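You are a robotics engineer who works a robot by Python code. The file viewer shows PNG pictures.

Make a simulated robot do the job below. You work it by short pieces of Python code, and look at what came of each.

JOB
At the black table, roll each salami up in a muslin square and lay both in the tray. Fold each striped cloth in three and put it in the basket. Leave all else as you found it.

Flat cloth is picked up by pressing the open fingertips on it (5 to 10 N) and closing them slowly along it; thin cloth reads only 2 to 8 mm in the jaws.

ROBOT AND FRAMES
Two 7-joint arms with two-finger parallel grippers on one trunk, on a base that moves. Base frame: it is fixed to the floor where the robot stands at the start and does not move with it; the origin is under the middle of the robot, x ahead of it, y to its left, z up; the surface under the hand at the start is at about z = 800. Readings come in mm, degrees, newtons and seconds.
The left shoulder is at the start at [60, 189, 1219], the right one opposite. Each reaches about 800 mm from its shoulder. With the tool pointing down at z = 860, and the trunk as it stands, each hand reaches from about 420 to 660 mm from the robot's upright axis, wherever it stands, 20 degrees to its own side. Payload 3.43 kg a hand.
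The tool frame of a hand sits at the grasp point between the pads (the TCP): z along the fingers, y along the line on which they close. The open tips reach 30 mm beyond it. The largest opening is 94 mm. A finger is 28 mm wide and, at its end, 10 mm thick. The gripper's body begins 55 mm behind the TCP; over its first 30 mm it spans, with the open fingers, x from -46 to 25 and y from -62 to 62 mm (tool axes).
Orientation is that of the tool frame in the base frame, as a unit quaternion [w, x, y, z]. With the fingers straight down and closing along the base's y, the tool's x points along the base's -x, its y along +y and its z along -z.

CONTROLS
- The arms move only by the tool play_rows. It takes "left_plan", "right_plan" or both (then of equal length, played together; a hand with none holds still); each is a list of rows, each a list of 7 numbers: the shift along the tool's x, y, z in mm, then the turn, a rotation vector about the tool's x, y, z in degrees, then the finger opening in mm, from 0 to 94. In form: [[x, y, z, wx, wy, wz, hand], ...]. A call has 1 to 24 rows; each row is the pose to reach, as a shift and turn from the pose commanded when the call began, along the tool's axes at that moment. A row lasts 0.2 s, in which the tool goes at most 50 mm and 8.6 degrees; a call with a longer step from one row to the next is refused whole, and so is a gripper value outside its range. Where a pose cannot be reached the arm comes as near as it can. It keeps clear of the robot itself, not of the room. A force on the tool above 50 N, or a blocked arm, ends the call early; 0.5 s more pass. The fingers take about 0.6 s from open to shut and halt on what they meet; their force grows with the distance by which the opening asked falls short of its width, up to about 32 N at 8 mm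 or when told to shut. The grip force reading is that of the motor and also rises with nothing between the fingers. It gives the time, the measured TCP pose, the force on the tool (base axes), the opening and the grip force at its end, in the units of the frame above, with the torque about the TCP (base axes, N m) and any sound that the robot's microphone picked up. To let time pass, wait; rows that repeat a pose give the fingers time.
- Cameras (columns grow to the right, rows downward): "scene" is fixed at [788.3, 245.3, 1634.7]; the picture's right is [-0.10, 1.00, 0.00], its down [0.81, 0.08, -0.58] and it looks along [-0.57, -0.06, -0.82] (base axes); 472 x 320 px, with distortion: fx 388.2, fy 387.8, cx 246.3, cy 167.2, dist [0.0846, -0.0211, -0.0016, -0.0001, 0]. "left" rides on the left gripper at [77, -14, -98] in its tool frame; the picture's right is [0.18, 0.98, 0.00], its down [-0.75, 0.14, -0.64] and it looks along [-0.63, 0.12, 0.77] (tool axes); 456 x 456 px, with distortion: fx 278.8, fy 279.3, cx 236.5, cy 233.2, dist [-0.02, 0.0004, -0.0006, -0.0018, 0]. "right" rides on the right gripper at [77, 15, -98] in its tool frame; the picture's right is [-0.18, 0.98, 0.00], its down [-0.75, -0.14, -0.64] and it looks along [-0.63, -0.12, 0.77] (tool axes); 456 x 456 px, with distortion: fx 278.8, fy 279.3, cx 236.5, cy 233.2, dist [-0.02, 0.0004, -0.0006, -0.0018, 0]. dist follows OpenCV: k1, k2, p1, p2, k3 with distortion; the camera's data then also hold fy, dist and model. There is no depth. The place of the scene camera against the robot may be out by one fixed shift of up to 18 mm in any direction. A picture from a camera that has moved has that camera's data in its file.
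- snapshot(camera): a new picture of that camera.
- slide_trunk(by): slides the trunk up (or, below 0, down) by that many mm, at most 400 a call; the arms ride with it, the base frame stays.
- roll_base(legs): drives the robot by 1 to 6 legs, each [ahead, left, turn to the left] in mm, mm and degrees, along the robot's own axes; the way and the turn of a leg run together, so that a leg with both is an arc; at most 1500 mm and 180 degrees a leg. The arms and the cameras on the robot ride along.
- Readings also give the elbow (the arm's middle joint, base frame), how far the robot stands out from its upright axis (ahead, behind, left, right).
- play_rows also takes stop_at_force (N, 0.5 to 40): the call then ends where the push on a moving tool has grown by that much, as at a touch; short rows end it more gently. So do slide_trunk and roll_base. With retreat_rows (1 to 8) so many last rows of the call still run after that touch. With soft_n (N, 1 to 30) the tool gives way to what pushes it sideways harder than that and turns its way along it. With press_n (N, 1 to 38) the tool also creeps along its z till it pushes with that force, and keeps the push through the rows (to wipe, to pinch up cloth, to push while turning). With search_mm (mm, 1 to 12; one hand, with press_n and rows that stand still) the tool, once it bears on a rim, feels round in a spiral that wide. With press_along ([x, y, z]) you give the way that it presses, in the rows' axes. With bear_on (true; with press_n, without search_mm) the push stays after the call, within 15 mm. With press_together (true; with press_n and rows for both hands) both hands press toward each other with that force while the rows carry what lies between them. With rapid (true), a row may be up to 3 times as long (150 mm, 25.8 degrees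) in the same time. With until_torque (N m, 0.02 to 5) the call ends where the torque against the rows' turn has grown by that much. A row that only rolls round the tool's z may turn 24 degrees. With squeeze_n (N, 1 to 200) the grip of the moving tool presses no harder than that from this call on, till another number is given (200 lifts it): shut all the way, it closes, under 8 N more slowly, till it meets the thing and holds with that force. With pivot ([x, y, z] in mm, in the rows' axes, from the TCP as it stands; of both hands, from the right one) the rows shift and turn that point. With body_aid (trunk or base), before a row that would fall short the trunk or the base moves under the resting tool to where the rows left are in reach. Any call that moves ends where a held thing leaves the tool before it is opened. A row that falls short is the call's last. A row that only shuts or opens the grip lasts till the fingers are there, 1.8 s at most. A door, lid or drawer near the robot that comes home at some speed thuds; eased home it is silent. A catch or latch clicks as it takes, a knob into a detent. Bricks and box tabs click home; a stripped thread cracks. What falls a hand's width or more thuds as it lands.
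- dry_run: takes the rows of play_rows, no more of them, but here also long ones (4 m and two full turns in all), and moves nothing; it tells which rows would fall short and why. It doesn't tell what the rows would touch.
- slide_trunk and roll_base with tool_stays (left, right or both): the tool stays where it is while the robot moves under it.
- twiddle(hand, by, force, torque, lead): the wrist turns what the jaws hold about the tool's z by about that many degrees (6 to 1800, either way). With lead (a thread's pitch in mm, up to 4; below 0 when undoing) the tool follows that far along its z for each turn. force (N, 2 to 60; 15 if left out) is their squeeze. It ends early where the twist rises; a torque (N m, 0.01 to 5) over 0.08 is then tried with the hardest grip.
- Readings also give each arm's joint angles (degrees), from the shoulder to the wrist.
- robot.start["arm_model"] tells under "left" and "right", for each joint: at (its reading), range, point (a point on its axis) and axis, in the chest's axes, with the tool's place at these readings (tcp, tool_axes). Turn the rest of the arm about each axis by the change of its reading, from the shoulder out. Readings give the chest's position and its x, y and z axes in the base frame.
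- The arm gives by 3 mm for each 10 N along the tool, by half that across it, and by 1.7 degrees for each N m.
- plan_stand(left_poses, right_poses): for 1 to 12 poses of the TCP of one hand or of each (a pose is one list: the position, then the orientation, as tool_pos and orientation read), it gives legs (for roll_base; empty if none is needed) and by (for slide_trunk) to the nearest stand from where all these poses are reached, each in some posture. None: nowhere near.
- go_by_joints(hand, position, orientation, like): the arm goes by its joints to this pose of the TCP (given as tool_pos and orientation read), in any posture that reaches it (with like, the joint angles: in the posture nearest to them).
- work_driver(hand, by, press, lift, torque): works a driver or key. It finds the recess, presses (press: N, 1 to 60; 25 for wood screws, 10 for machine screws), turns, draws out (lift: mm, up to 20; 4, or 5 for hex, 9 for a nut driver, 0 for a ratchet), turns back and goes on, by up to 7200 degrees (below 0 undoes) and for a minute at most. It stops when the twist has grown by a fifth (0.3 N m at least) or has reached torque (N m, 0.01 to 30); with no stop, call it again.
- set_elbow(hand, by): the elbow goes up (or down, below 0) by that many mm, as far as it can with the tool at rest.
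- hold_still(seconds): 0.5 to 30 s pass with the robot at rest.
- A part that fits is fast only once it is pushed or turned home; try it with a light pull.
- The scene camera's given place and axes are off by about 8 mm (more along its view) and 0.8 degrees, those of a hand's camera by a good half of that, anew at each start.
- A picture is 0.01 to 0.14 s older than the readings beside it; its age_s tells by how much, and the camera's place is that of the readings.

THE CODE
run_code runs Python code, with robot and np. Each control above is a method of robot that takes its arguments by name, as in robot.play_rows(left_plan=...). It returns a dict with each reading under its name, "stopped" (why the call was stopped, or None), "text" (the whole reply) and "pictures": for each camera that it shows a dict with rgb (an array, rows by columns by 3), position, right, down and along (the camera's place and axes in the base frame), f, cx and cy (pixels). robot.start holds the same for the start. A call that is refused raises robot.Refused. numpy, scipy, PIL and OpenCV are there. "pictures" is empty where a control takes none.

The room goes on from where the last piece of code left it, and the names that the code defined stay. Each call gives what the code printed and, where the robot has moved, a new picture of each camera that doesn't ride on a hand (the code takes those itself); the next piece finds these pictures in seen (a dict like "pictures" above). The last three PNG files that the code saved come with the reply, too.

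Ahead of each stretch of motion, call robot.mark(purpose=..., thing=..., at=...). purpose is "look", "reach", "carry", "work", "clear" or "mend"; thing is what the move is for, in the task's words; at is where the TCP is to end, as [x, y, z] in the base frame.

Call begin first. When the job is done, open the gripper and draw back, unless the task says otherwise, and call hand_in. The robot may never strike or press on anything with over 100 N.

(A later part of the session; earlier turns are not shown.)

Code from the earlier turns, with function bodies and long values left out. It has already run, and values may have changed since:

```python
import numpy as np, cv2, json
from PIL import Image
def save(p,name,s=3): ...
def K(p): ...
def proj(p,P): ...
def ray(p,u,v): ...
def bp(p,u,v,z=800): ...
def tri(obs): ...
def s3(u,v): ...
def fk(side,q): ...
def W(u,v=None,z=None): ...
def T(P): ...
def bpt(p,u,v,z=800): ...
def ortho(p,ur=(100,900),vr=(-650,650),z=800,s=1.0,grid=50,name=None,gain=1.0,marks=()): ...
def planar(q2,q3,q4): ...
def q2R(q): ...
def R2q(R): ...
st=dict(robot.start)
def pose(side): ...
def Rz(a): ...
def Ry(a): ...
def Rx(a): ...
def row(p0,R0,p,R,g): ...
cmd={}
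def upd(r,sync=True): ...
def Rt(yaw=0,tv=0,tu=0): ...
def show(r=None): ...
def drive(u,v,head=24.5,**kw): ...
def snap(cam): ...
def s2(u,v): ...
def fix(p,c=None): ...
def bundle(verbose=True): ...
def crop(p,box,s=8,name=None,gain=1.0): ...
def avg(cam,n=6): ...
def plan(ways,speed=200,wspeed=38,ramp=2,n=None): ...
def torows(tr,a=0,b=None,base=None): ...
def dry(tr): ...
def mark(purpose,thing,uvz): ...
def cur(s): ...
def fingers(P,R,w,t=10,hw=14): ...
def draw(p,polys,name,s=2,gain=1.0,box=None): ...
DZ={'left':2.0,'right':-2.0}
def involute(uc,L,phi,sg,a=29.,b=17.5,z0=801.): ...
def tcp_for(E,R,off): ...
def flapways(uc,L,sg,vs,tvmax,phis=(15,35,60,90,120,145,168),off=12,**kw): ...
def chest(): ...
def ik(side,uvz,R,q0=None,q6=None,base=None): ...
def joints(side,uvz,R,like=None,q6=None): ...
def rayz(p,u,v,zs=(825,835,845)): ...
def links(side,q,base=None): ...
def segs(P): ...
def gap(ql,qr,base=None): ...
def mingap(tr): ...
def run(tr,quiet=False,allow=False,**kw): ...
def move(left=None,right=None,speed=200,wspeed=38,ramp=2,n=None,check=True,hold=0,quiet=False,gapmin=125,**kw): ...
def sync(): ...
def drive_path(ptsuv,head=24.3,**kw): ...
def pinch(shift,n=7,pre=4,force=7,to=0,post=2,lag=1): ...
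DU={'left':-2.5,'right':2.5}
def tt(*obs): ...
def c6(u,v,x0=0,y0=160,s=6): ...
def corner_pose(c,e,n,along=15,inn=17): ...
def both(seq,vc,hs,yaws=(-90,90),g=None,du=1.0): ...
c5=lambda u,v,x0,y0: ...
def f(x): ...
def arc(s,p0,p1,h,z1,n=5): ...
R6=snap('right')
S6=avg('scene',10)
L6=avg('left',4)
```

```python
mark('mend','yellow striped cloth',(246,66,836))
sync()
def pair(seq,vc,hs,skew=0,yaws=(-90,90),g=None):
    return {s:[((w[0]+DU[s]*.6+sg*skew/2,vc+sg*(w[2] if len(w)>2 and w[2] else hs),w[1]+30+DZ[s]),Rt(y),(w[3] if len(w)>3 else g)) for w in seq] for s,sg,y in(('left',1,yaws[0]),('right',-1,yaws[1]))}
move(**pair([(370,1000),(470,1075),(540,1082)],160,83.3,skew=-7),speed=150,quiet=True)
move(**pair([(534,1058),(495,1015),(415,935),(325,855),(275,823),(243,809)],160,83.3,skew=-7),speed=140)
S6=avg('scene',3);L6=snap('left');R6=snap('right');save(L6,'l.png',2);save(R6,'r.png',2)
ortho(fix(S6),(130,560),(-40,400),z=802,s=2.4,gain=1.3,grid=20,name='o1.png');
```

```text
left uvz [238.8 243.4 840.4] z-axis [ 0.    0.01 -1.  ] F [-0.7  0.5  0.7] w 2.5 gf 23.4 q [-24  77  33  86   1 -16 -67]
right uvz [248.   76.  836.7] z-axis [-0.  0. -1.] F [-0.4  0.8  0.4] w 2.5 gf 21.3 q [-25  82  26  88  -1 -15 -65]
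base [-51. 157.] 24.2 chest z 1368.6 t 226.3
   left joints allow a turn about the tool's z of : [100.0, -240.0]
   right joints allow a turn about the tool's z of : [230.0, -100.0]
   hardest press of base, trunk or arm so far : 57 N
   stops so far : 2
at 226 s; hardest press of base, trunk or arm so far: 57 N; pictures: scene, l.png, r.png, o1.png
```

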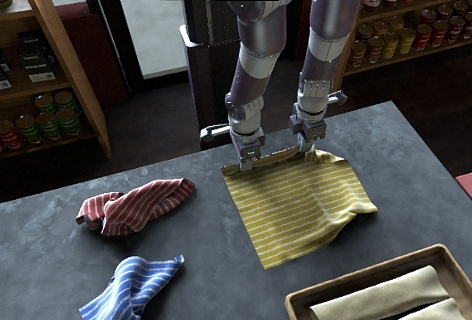

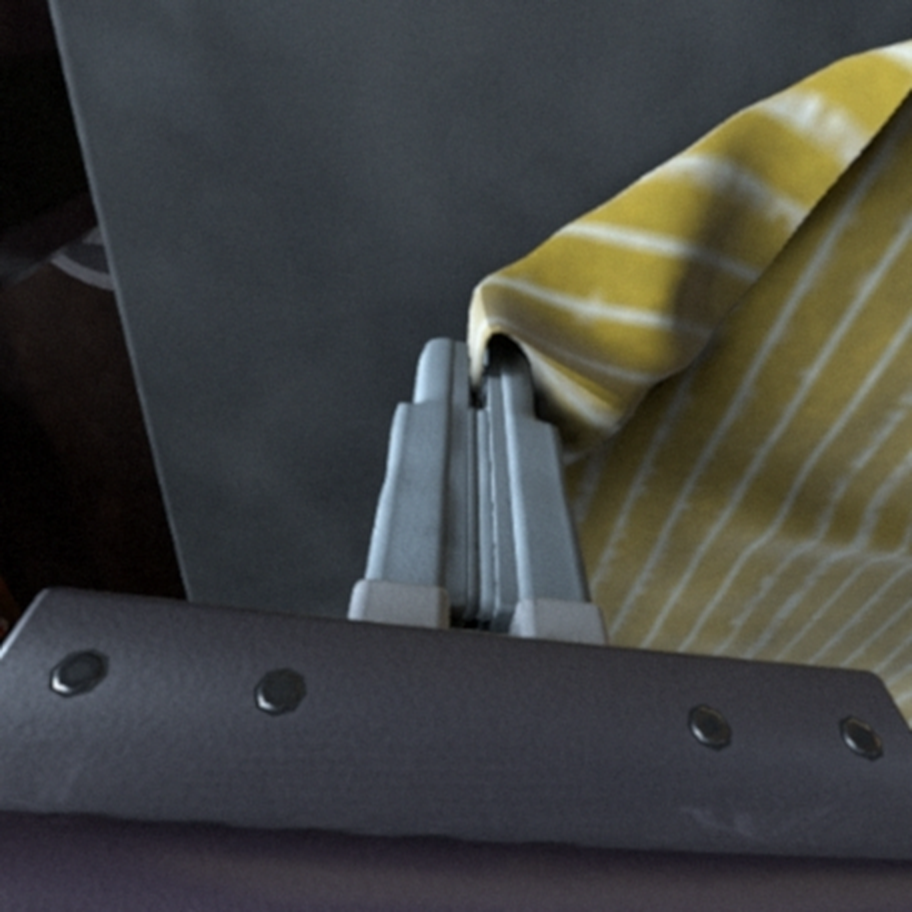

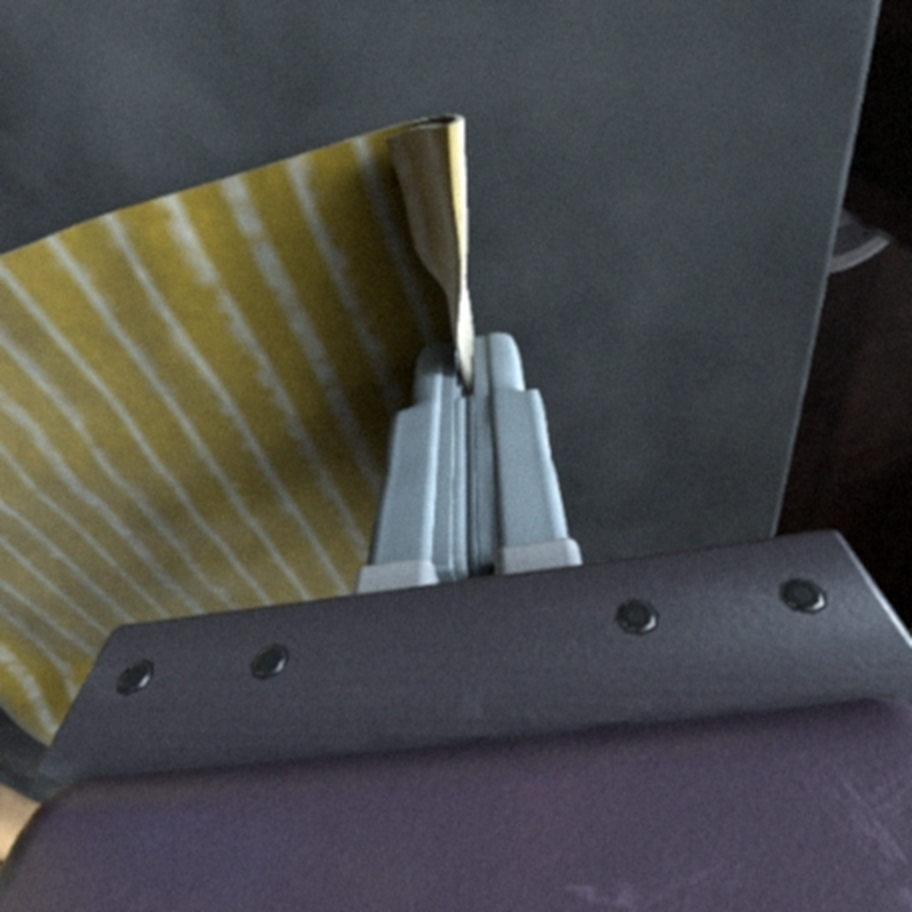

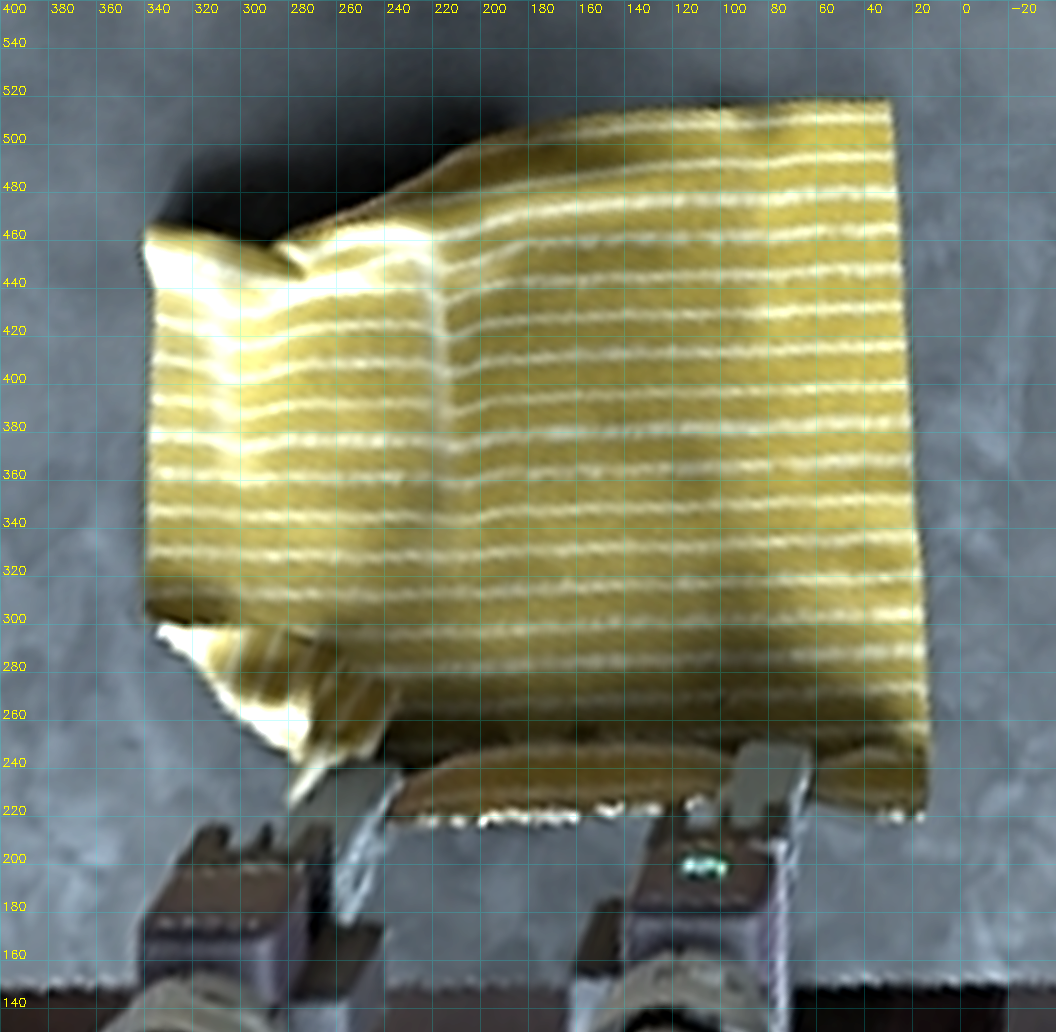

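```python
sync(); pl,pr=cur('left'),cur('right')
mark('mend','yellow striped cloth',(175,76,832))
move(left=[((pl[0]-13,243,837.5),None,28),((pl[0]-30,243,835.8),None,28),((170,243,835.8),None,28),((162,246,850),None,28),((185,262,905),None,28)],
     right=[((pr[0]-13,76,834),None,28),((pr[0]-30,76,832.2),None,28),((176,76,832.2),None,28),((168,74,846),None,28),((200,60,900),None,28)],speed=55,ramp=1)
S6=avg('scene',3);L6=snap('left');R6=snap('right');save(L6,'l.png',2);save(R6,'r.png',2)
ortho(fix(S6),(130,560),(-40,400),z=802,s=2.4,gain=1.3,grid=20,name='o1.png');
```

```text
gap [116.3 101.4  76.9  64.   63.   78.2 110.8 123.8]
Traceback (most recent call last):
  File "code73", line 4, in <module>
    move(left=[((pl[0]-13,243,837.5),None,28),((pl[0]-30,243,835.8),None,28),((170,243,835.8),None,28),((162,246,850),None,28),((185,262,905),None,28)],
    ~~~~^^^^^^^^^^^^^^^^^^^^^^^^^^^^^^^^^^^^^^^^^^^^^^^^^^^^^^^^^^^^^^^^^^^^^^^^^^^^^^^^^^^^^^^^^^^^^^^^^^^^^^^^^^^^^^^^^^^^^^^^^^^^^^^^^^^^^^^^^^^^^^^^
  File "code33", line 21, in move
    if g.min()<gapmin: print('gap',g); raise RuntimeError('arms too near')
                                       ^^^^^^^^^^^^^^^^^^^^^^^^^^^^^^^^^^^
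RuntimeError: arms too near
at 226 s; hardest press of base, trunk or arm so far: 57 N; pictures: scene
```

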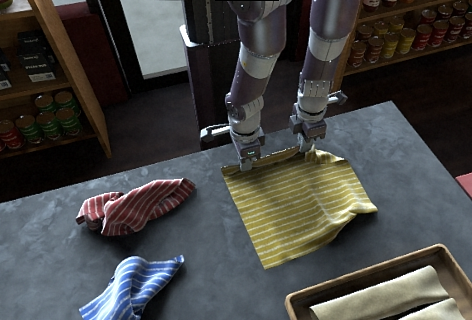

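```python
ql,qr=np.array(st['left_joint angles']),np.array(st['right_joint angles']); print(gap(ql,qr),st['left_elbow'],st['right_elbow'])
for q3 in(30,60,80,92):
    for (ul,ur) in((239,248),(170,176)):
        a,ea=ik('left',(ul,243,836),Rt(-90),[-24,60,q3,86-(q3-33),0,-10,-66]);b,eb=ik('right',(ur,76,832),Rt(90),[-24,60,q3,86-(q3-33),0,-10,-66])
        print(q3,ul,np.round(a),np.round(b),gap(a,b)[0],np.round(links('left',a)[3]),round(ea,1),round(eb,1))
```

```text
(np.float64(126.6), array([ 285.,  220., 1222.]), array([ 292.,   94., 1220.])) [160.0, 318.1, 1316.0] [219.2, 197.0, 1313.0]
30 239 [-23.  77.  35.  83.  -0. -16. -67.] [-25.  78.  34.  81.   0. -13. -65.] 130.0 [ 275.  227. 1311.] 0.0 0.0
30 170 [-32.  77.  42.  88.  -0. -26. -58.] [-34.  77.  41.  86.   0. -24. -56.] 76.4 [ 246.  196. 1299.] 0.0 0.0
60 239 [-23.  65.  62.  60.  -0.  -7. -66.] [-25.  66.  60.  58.   1.  -5. -66.] 150.8 [ 239.  243. 1314.] 0.0 0.0
60 170 [-32.  63.  70.  65.  -0. -17. -58.] [-34.  64.  68.  63.   0. -15. -56.] 111.2 [ 211.  218. 1309.] 0.0 0.0
80 239 [-23.  59.  78.  45.  -3.  -1. -64.] [-25.  63.  71.  48.   5.  -1. -70.] 164.4 [ 212.  254. 1312.] 0.0 0.0
80 170 [-32.  55.  87.  48.  -0. -10. -58.] [-34.  56.  86.  46.   1.  -8. -57.] 136.6 [ 180.  236. 1313.] 0.0 0.0
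92 239 [-23.  56.  89.  31.   1.   4. -68.] [-25.  58.  86.  29.  -1.   6. -64.] 167.3 [ 189.  264. 1308.] 0.0 0.0
92 170 [-32.  52.  95.  39.  -0.  -6. -58.] [-34.  54.  95.  35.   2.  -3. -58.] 150.9 [ 165.  246. 1314.] 0.0 0.0
at 226 s; hardest press of base, trunk or arm so far: 57 N; pictures: none, as the robot has not moved
```

```python
move(left=[((pl[0]-12,244,836.5),None,28)],right=[((pr[0]-12,75,832.8),None,28)],speed=30,ramp=1,gapmin=112,quiet=True)
b=st['robot x, y, heading']; r=upd(robot.roll_base(legs=[[-60,0,0]])); show(r)
pl,pr=cur('left'),cur('right')
move(left=[(pl+(-2,2,14),None,28),((200,285,915),None,28)],right=[(pr+(-2,-2,14),None,28),((205,40,905),None,28)],speed=120,gapmin=112)
S6=avg('scene',3);L6=snap('left');R6=snap('right');save(L6,'l.png',2);save(R6,'r.png',2)
ortho(fix(S6),(130,560),(-40,400),z=802,s=2.4,gain=1.3,grid=20,name='o1.png');
```

```text
left uvz [165.4 244.  836.6] z-axis [ 0.01  0.   -1.  ] F [-0.3  0.   0.4] w 28.2 gf 0.0 q [-25  78  34  86   1 -19 -66]
right uvz [175.7  75.2 833.1] z-axis [ 0.  0. -1.] F [-0.2  0.4 -0.1] w 27.9 gf 0.0 q [-26  82  27  88   0 -17 -64]
base [-113.  156.] 24.1 chest z 1368.7 t 229.1
   hardest press of base, trunk or arm so far : 57 N
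   stops so far : 2
left uvz [200.4 285.3 914.7] z-axis [ 0.  0. -1.] F [-0.6  0.2  0.2] w 28.2 gf 0.0 q [-13  62  35  99   0 -16 -78]
right uvz [205.7  40.  904.9] z-axis [ 0.01  0.   -1.  ] F [-0.6  0.4 -0.1] w 27.9 gf 0.1 q [-16  68  28 100   0 -16 -74]
base [-113.  156.] 24.1 chest z 1368.7 t 231.3
   left joints allow a turn about the tool's z of : [90.0, -250.0]
   right joints allow a turn about the tool's z of : [240.0, -90.0]
   hardest press of base, trunk or arm so far : 57 N
   stops so far : 2
at 231 s; hardest press of base, trunk or arm so far: 57 N; pictures: scene, l.png, r.png, o1.png
```

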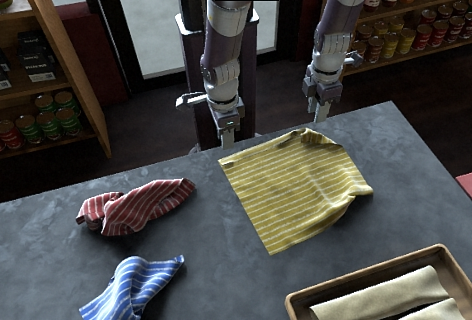

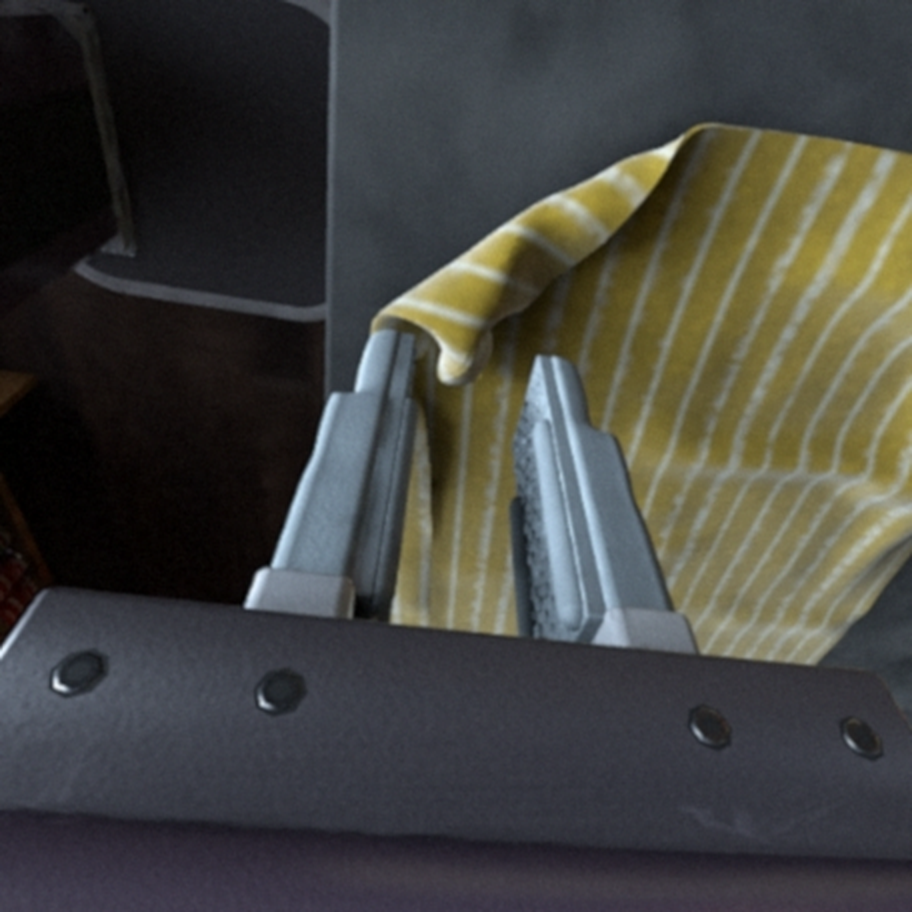

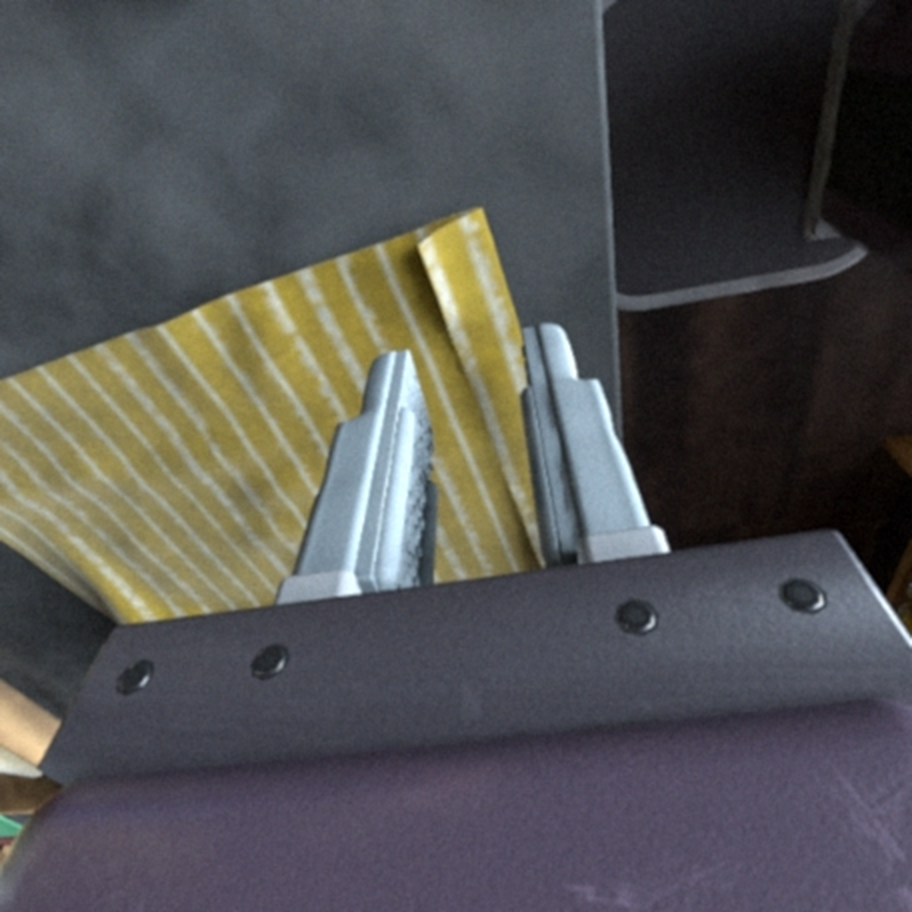

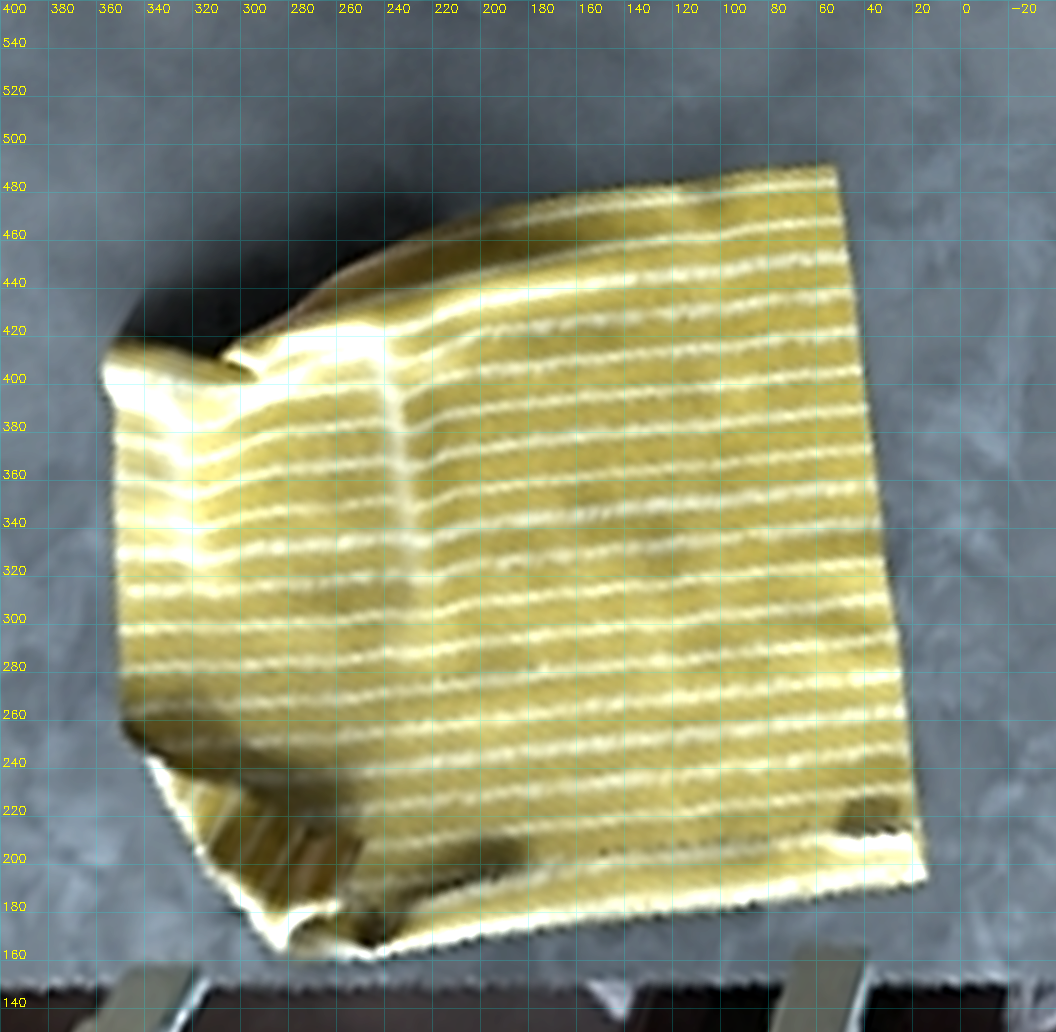

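```python
a=[ortho(fix(p),(140,300),(150,370),z=812,s=4,gain=1.3,grid=20) for p in (S6,L6)]
Image.fromarray(np.vstack(a)).save('o1.png')
d=np.array([-0.585,0.81,0]); f0=np.array([228,230,0.]); tc0=f0+d*35
mark('mend','yellow striped cloth',(*(tc0+d*125)[:2],837))
move(left=[((*tc0[:2],890),Rt(-144),70),((*tc0[:2],862),None,70)],right=[((300,115,880),None,28),((315,112,838),None,28)],speed=150,quiet=True)
r=move(right=[(None,None,None)],n=5,check=False,press_n=8,bear_on=True)
L6=snap('left');save(L6,'l.png',2); print(gap(st['left_joint angles'],st['right_joint angles']))
ortho(fix(L6),(140,300),(150,370),z=812,s=4,gain=1.3,grid=20,name='o2.png');
```

```text
left uvz [207.6 257.8 861.6] z-axis [-0. -0. -1.] F [-0.1  0.4  0.3] w 70.1 gf 0.1 q [ -18   73   33   86    0  -12 -125]
right uvz [315.7 111.9 828.6] z-axis [ 0.01 -0.   -1.  ] F [-0.4 -1.9 12.5] w 27.9 gf 0.1 q [-22  92  11  65  -1  11 -67]
base [-113.  156.] 24.1 chest z 1369.2 t 235.2
   left_mean force : [-0.32, 0.25, 0.37]
   right_mean force : [-0.29, 0.14, 2.46]
   right_still pressing with : 8
   right joints allow a turn about the tool's z of : [240.0, -100.0]
   hardest press of base, trunk or arm so far : 57 N
   stops so far : 2
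(np.float64(154.8), array([ 245.,  244., 1248.]), array([ 274.,   94., 1225.]))
at 235 s; hardest press of base, trunk or arm so far: 57 N; pictures: scene, o1.png, l.png, o2.png
```

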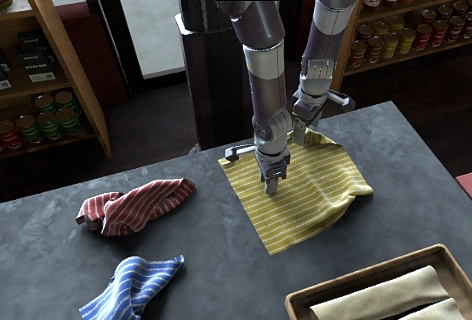

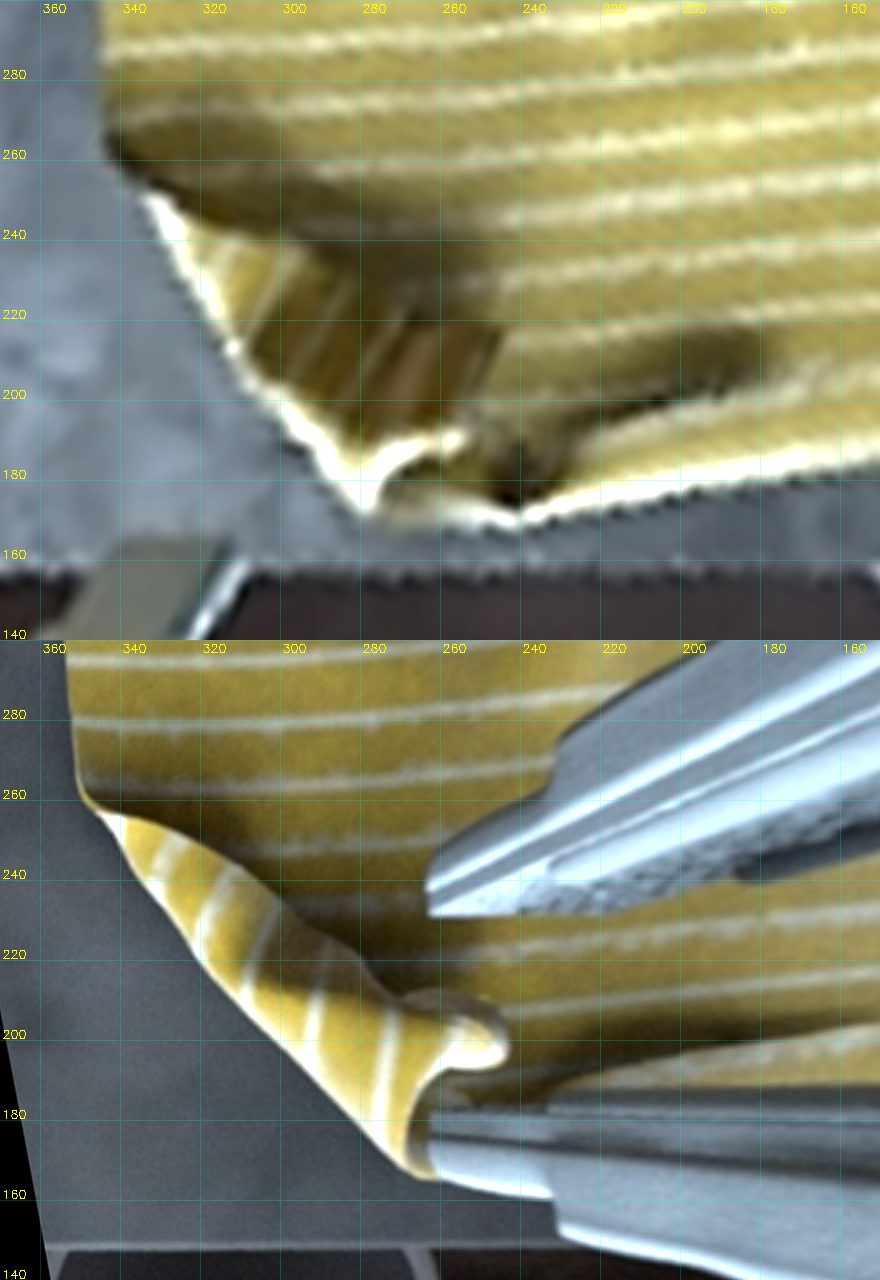

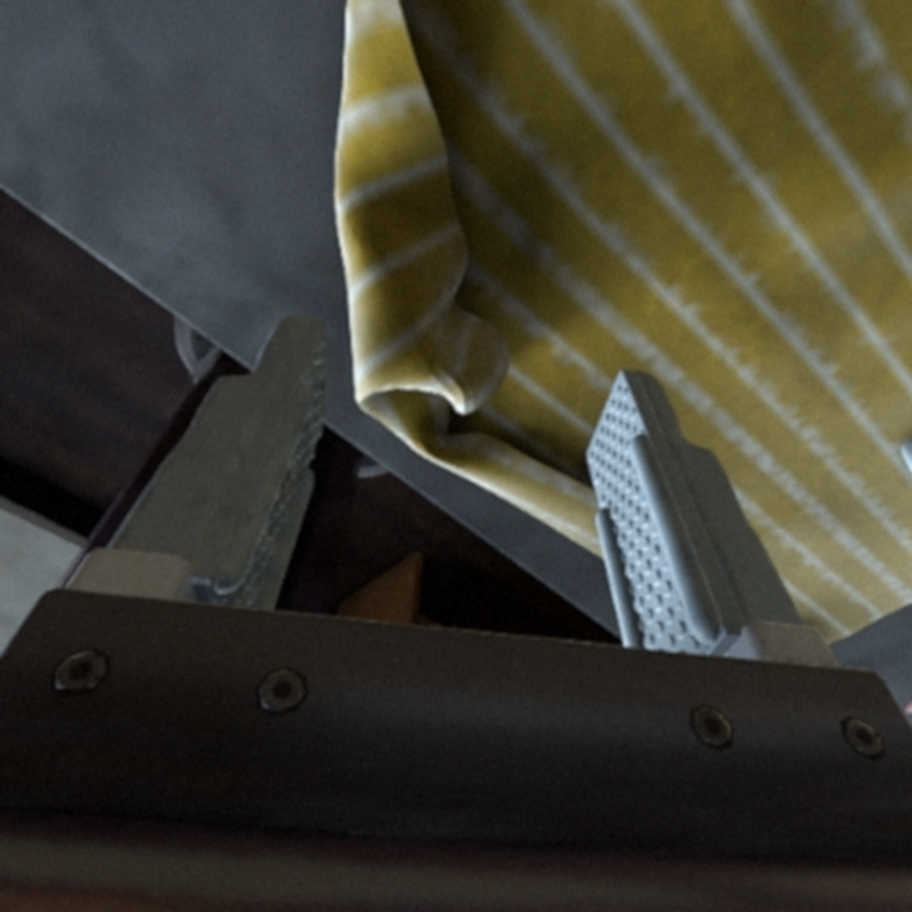

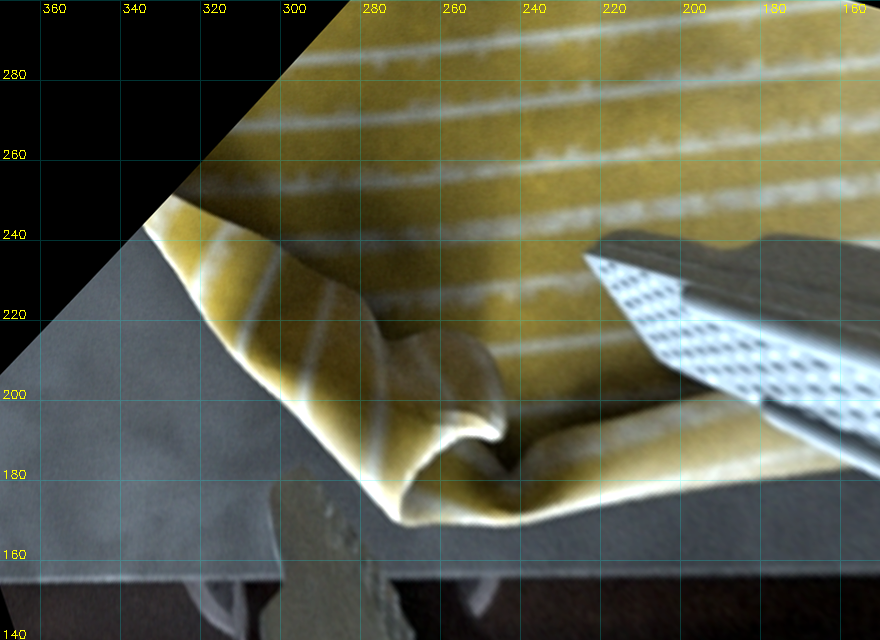

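```python
f0=np.array([224,235,0.]); tc=f0+d*46
cmd['left']=pose('left')
move(left=[((*tc[:2],850),None,92),((*tc[:2],838),None,92)],speed=60,quiet=True)
r=move(left=[((*(tc+d*120)[:2],838),None,92)],speed=50,ramp=1)
L6=snap('left');save(L6,'l.png',2);S6=avg('scene',3)
ortho(fix(S6),(130,560),(-40,400),z=802,s=2.4,gain=1.3,grid=20,name='o1.png');
```

```text
left uvz [128.  370.9 838. ] z-axis [-0.  0. -1.] F [-0.2  0.2  0.2] w 92.1 gf 0.1 q [   9   77   42   89    0  -28 -153]
right uvz [315.6 111.9 828.6] z-axis [ 0.01 -0.   -1.  ] F [-0.1 -0.3  8.4] w 27.9 gf 0.0 q [-22  92  11  65  -1  11 -67]
base [-113.  156.] 24.1 chest z 1368.6 t 239.6
   right_still pressing with : 8
   left joints allow a turn about the tool's z of : [20.0, -320.0]
   hardest press of base, trunk or arm so far : 57 N
   stops so far : 2
at 240 s; hardest press of base, trunk or arm so far: 57 N; pictures: scene, l.png, o1.png
```

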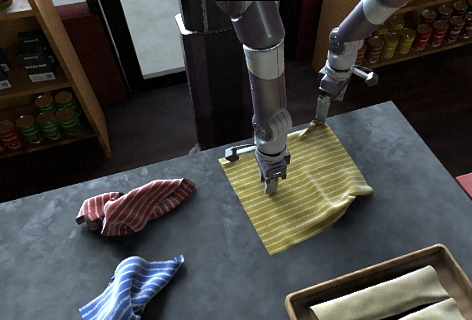

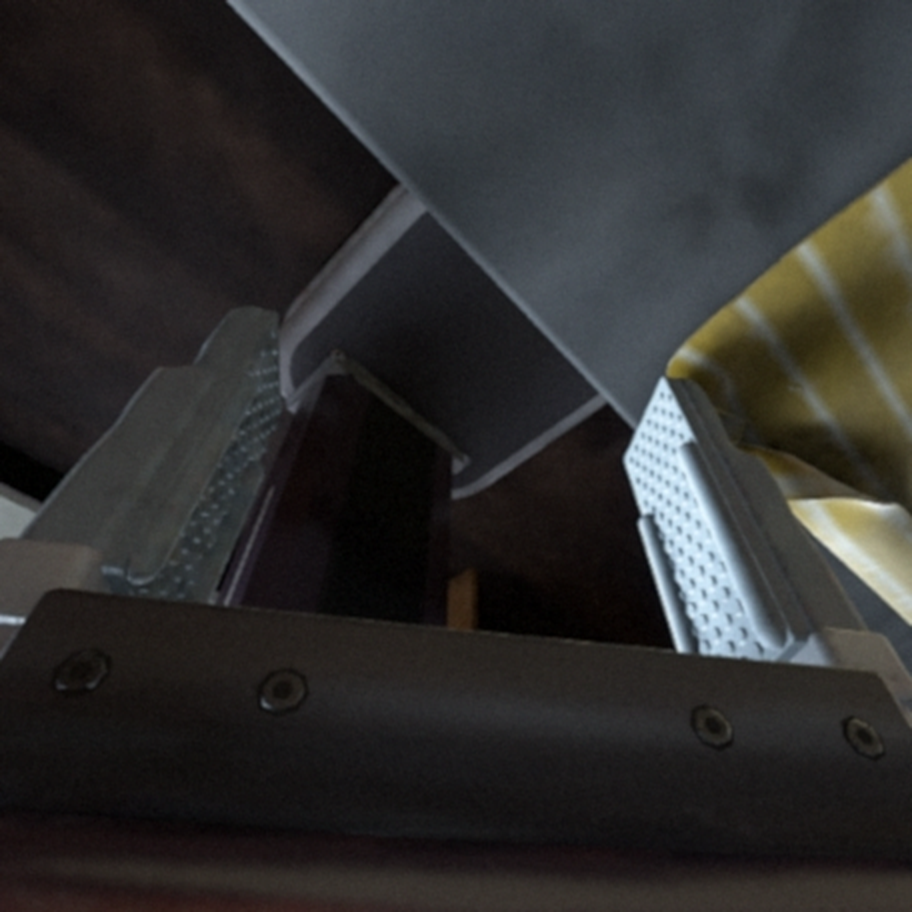

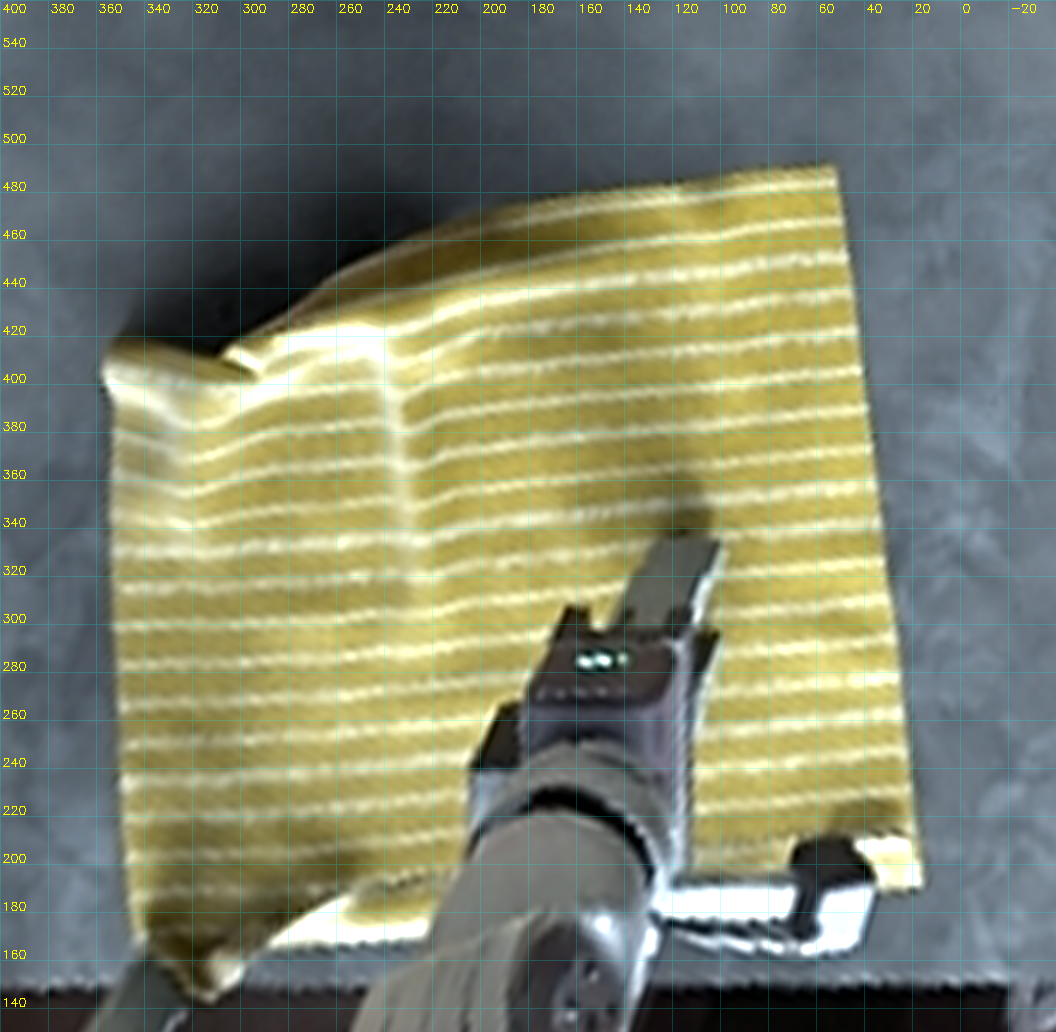

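```python
p=cur('left')
mark('mend','yellow striped cloth',(150,290,880))
move(left=[(p+d*14+(0,0,6),None,92),((135,350,880),Rt(-125),80),((160,305,890),Rt(-90),70)],speed=120)
L6=snap('left');save(L6,'l.png',2);S6=avg('scene',3)
a=[ortho(fix(p),(120,260),(100,380),z=808,s=4,gain=1.3,grid=20) for p in (S6,L6)]
Image.fromarray(np.vstack(a)).save('o1.png')
```

```text
left uvz [160.5 305.5 890.2] z-axis [ 0.  0. -1.] F [-0.1  0.5  0.3] w 69.4 gf 0.0 q [-10  65  41  97   0 -23 -80]
right uvz [315.7 111.9 828.6] z-axis [ 0.01 -0.   -1.  ] F [-0.1 -0.1  8.2] w 27.9 gf 0.0 q [-22  92  11  65  -1  11 -67]
base [-113.  156.] 24.1 chest z 1368.6 t 242.1
   right_still pressing with : 8
   left joints allow a turn about the tool's z of : [90.0, -250.0]
   hardest press of base, trunk or arm so far : 57 N
   stops so far : 2
at 242 s; hardest press of base, trunk or arm so far: 57 N; pictures: scene, l.png, o1.png
```

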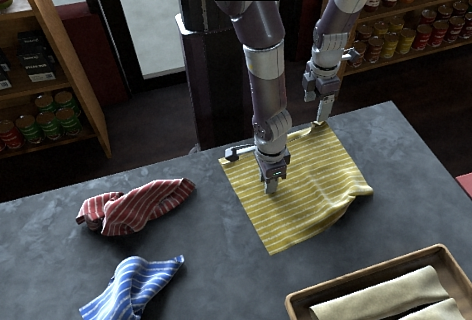

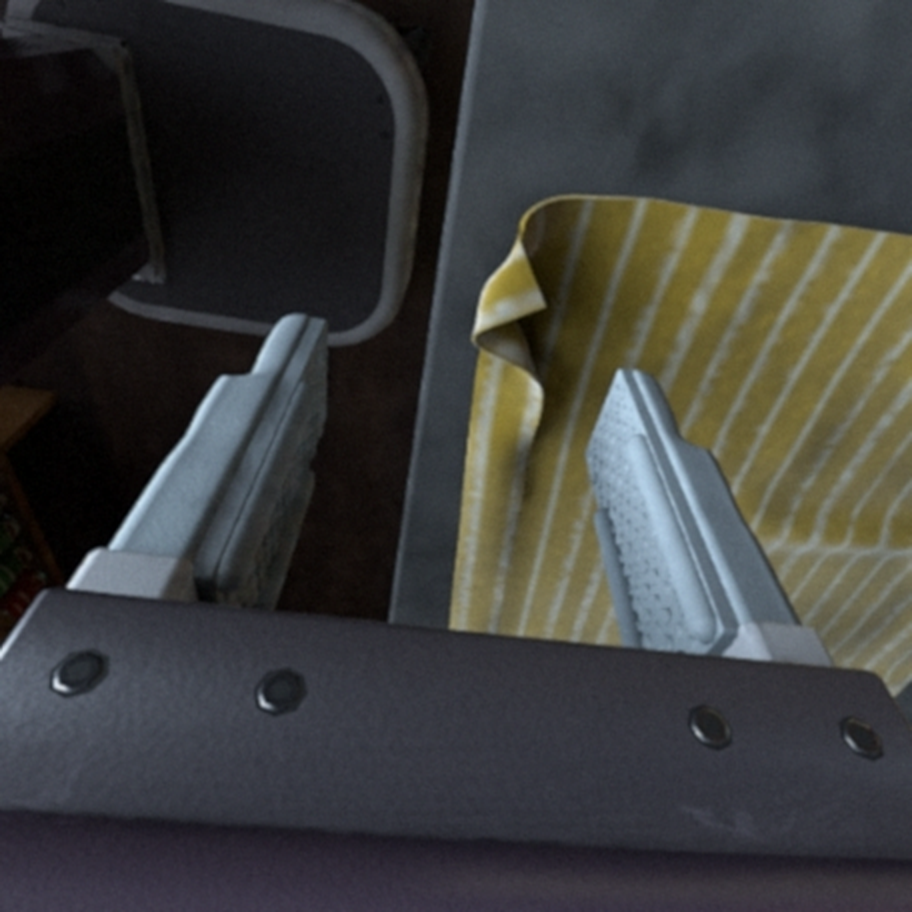

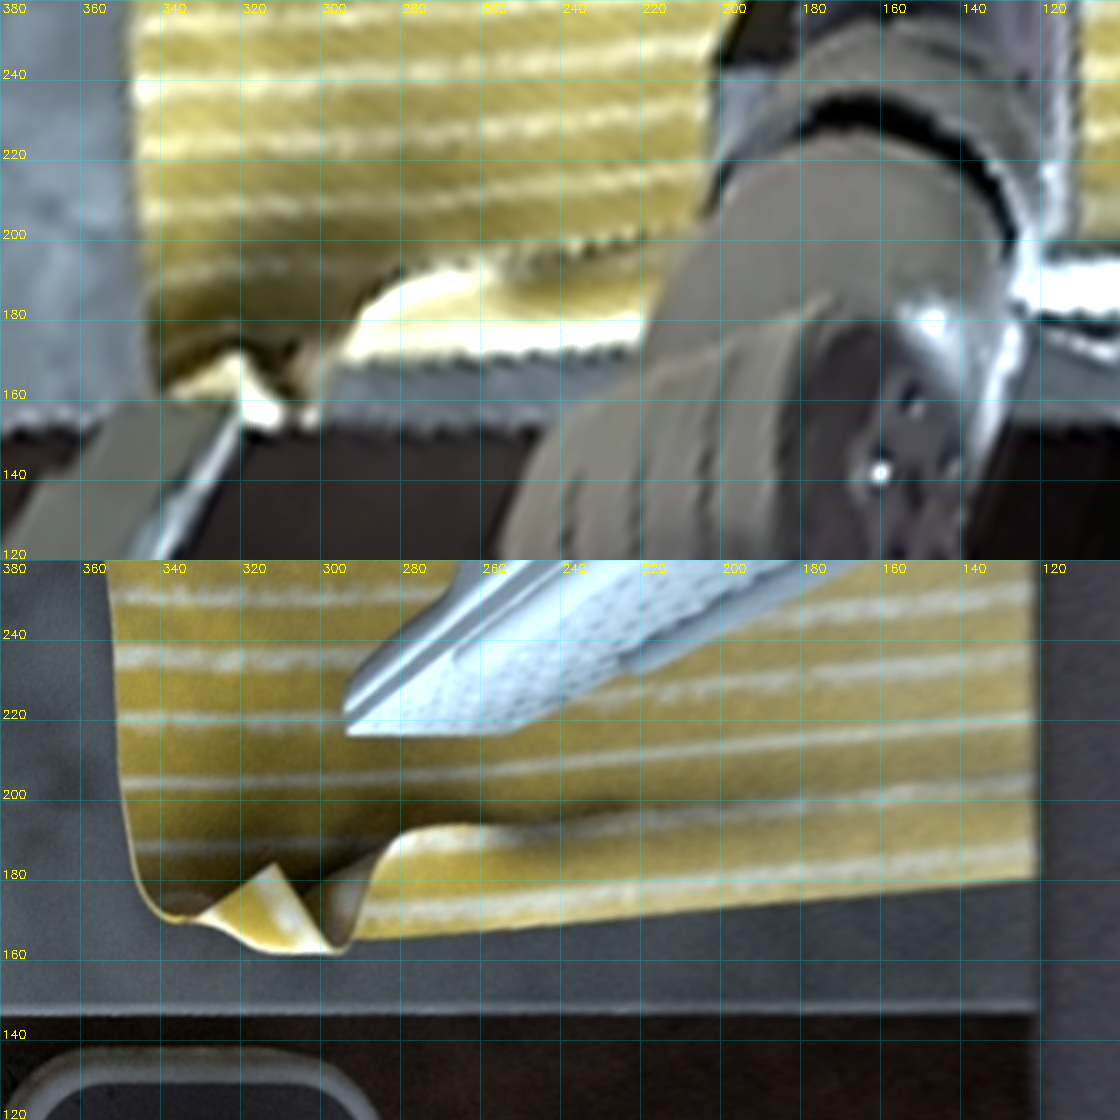

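```python
yaw=-108; dd=np.array([np.sin(np.radians(yaw)),-np.cos(np.radians(yaw)),0]); print(dd)
f0=np.array([208,268,0.]); tc=f0+dd*35
mark('mend','yellow striped cloth',(*(tc+dd*75)[:2],835))
move(left=[((*tc[:2],855),Rt(yaw),70),((*tc[:2],835.5),None,70)],speed=90,quiet=True)
r=move(left=[((*(tc+dd*76)[:2],835.5),None,70)],speed=40,ramp=1)
L6=snap('left');save(L6,'l.png',2);S6=avg('scene',3)
ortho(fix(S6),(130,560),(-40,400),z=802,s=2.4,gain=1.3,grid=20,name='o1.png');
```

```text
[-0.95105652  0.30901699  0.        ]
left uvz [102.8 304.  835.7] z-axis [ 0.  0. -1.] F [-0.5  0.2  0.1] w 69.4 gf 0.0 q [-14  78  43  91   0 -33 -94]
right uvz [315.7 112.  828.6] z-axis [ 0.01 -0.   -1.  ] F [-0.6 -0.4  8.2] w 27.9 gf 0.1 q [-22  92  11  66  -1  11 -67]
base [-113.  156.] 24.1 chest z 1366.4 t 246.3
   right_still pressing with : 8
   left joints allow a turn about the tool's z of : [70.0, -260.0]
   hardest press of base, trunk or arm so far : 57 N
   stops so far : 2
at 246 s; hardest press of base, trunk or arm so far: 57 N; pictures: scene, l.png, o1.png
```

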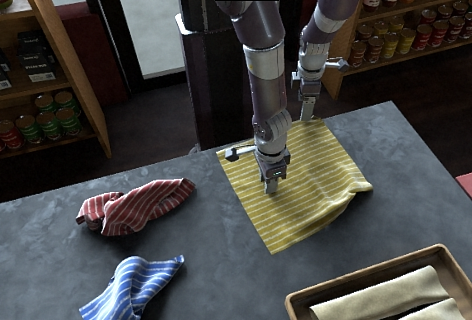

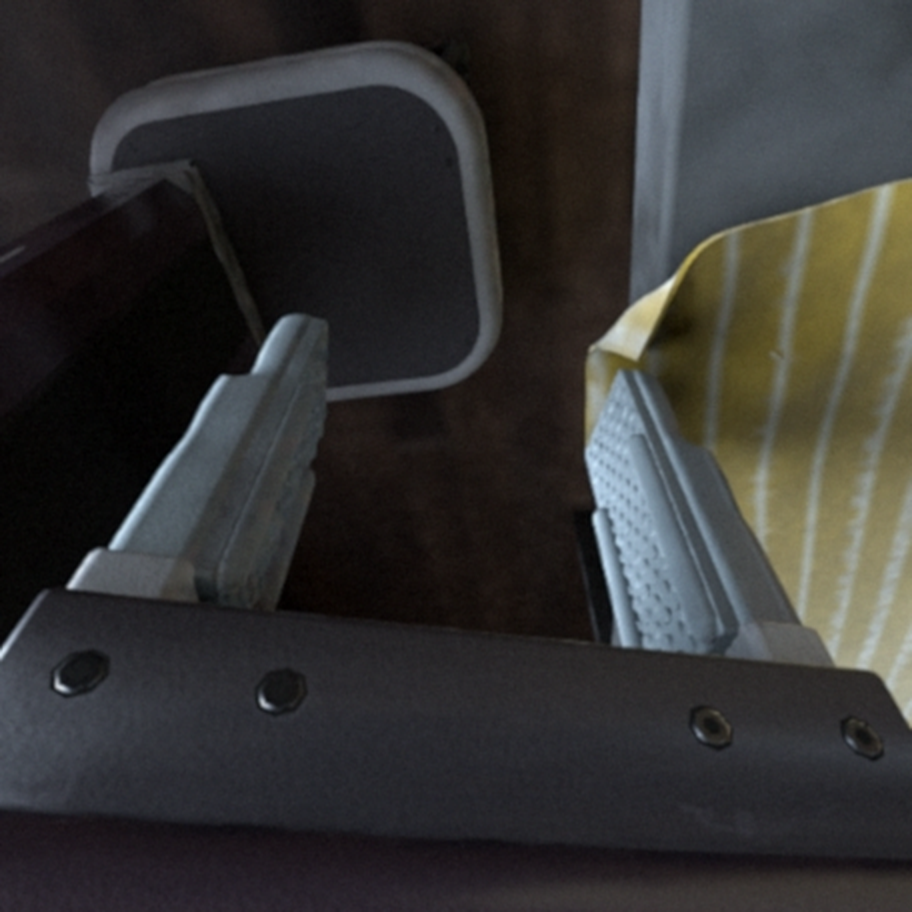

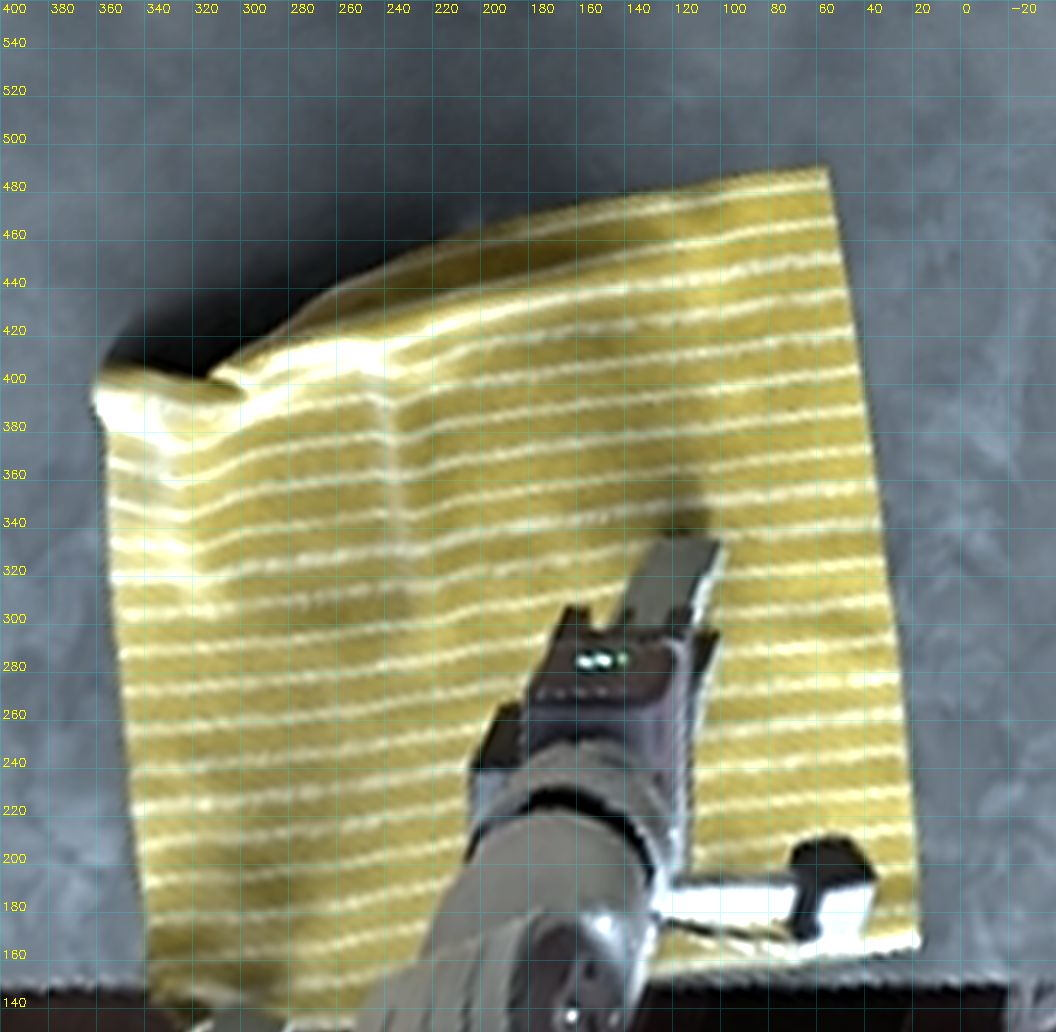

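```python
p=cur('left')
mark('mend','yellow striped cloth',(80,350,836))
move(left=[(p+(-24,46,0),None,70)],speed=45,ramp=1,quiet=True)
cmd['right']=pose('right'); p=cur('left')
mark('reach','yellow striped cloth',(270,50,890))
move(left=[(p+(-2,6,25),None,60),((190,335,905),Rt(-85),42)],right=[((314,110,850),None,30),((275,50,895),Rt(97),42)],speed=150)
sync()
L6=snap('left');R6=snap('right');save(L6,'l.png',2);S6=avg('scene',3)
ortho(fix(S6),(90,520),(-20,420),z=802,s=2.4,gain=1.3,grid=20,name='o1.png');
```

```text
left uvz [190.9 335.6 905.2] z-axis [-0.  0. -1.] F [-0.4  0.5  0.6] w 43.1 gf 0.1 q [ -2  62  37  98   1 -18 -84]
right uvz [275.   49.9 892.8] z-axis [-0.  0. -1.] F [-0.2  0.5 -0.3] w 41.9 gf 0.1 q [-14  72  22  87  -2  -2 -80]
base [-113.  156.] 24.1 chest z 1366.4 t 250.4
   left joints allow a turn about the tool's z of : [80.0, -250.0]
   right joints allow a turn about the tool's z of : [360.0, -250.0]
   hardest press of base, trunk or arm so far : 57 N
   stops so far : 2
at 250 s; hardest press of base, trunk or arm so far: 57 N; pictures: scene, l.png, o1.png
```

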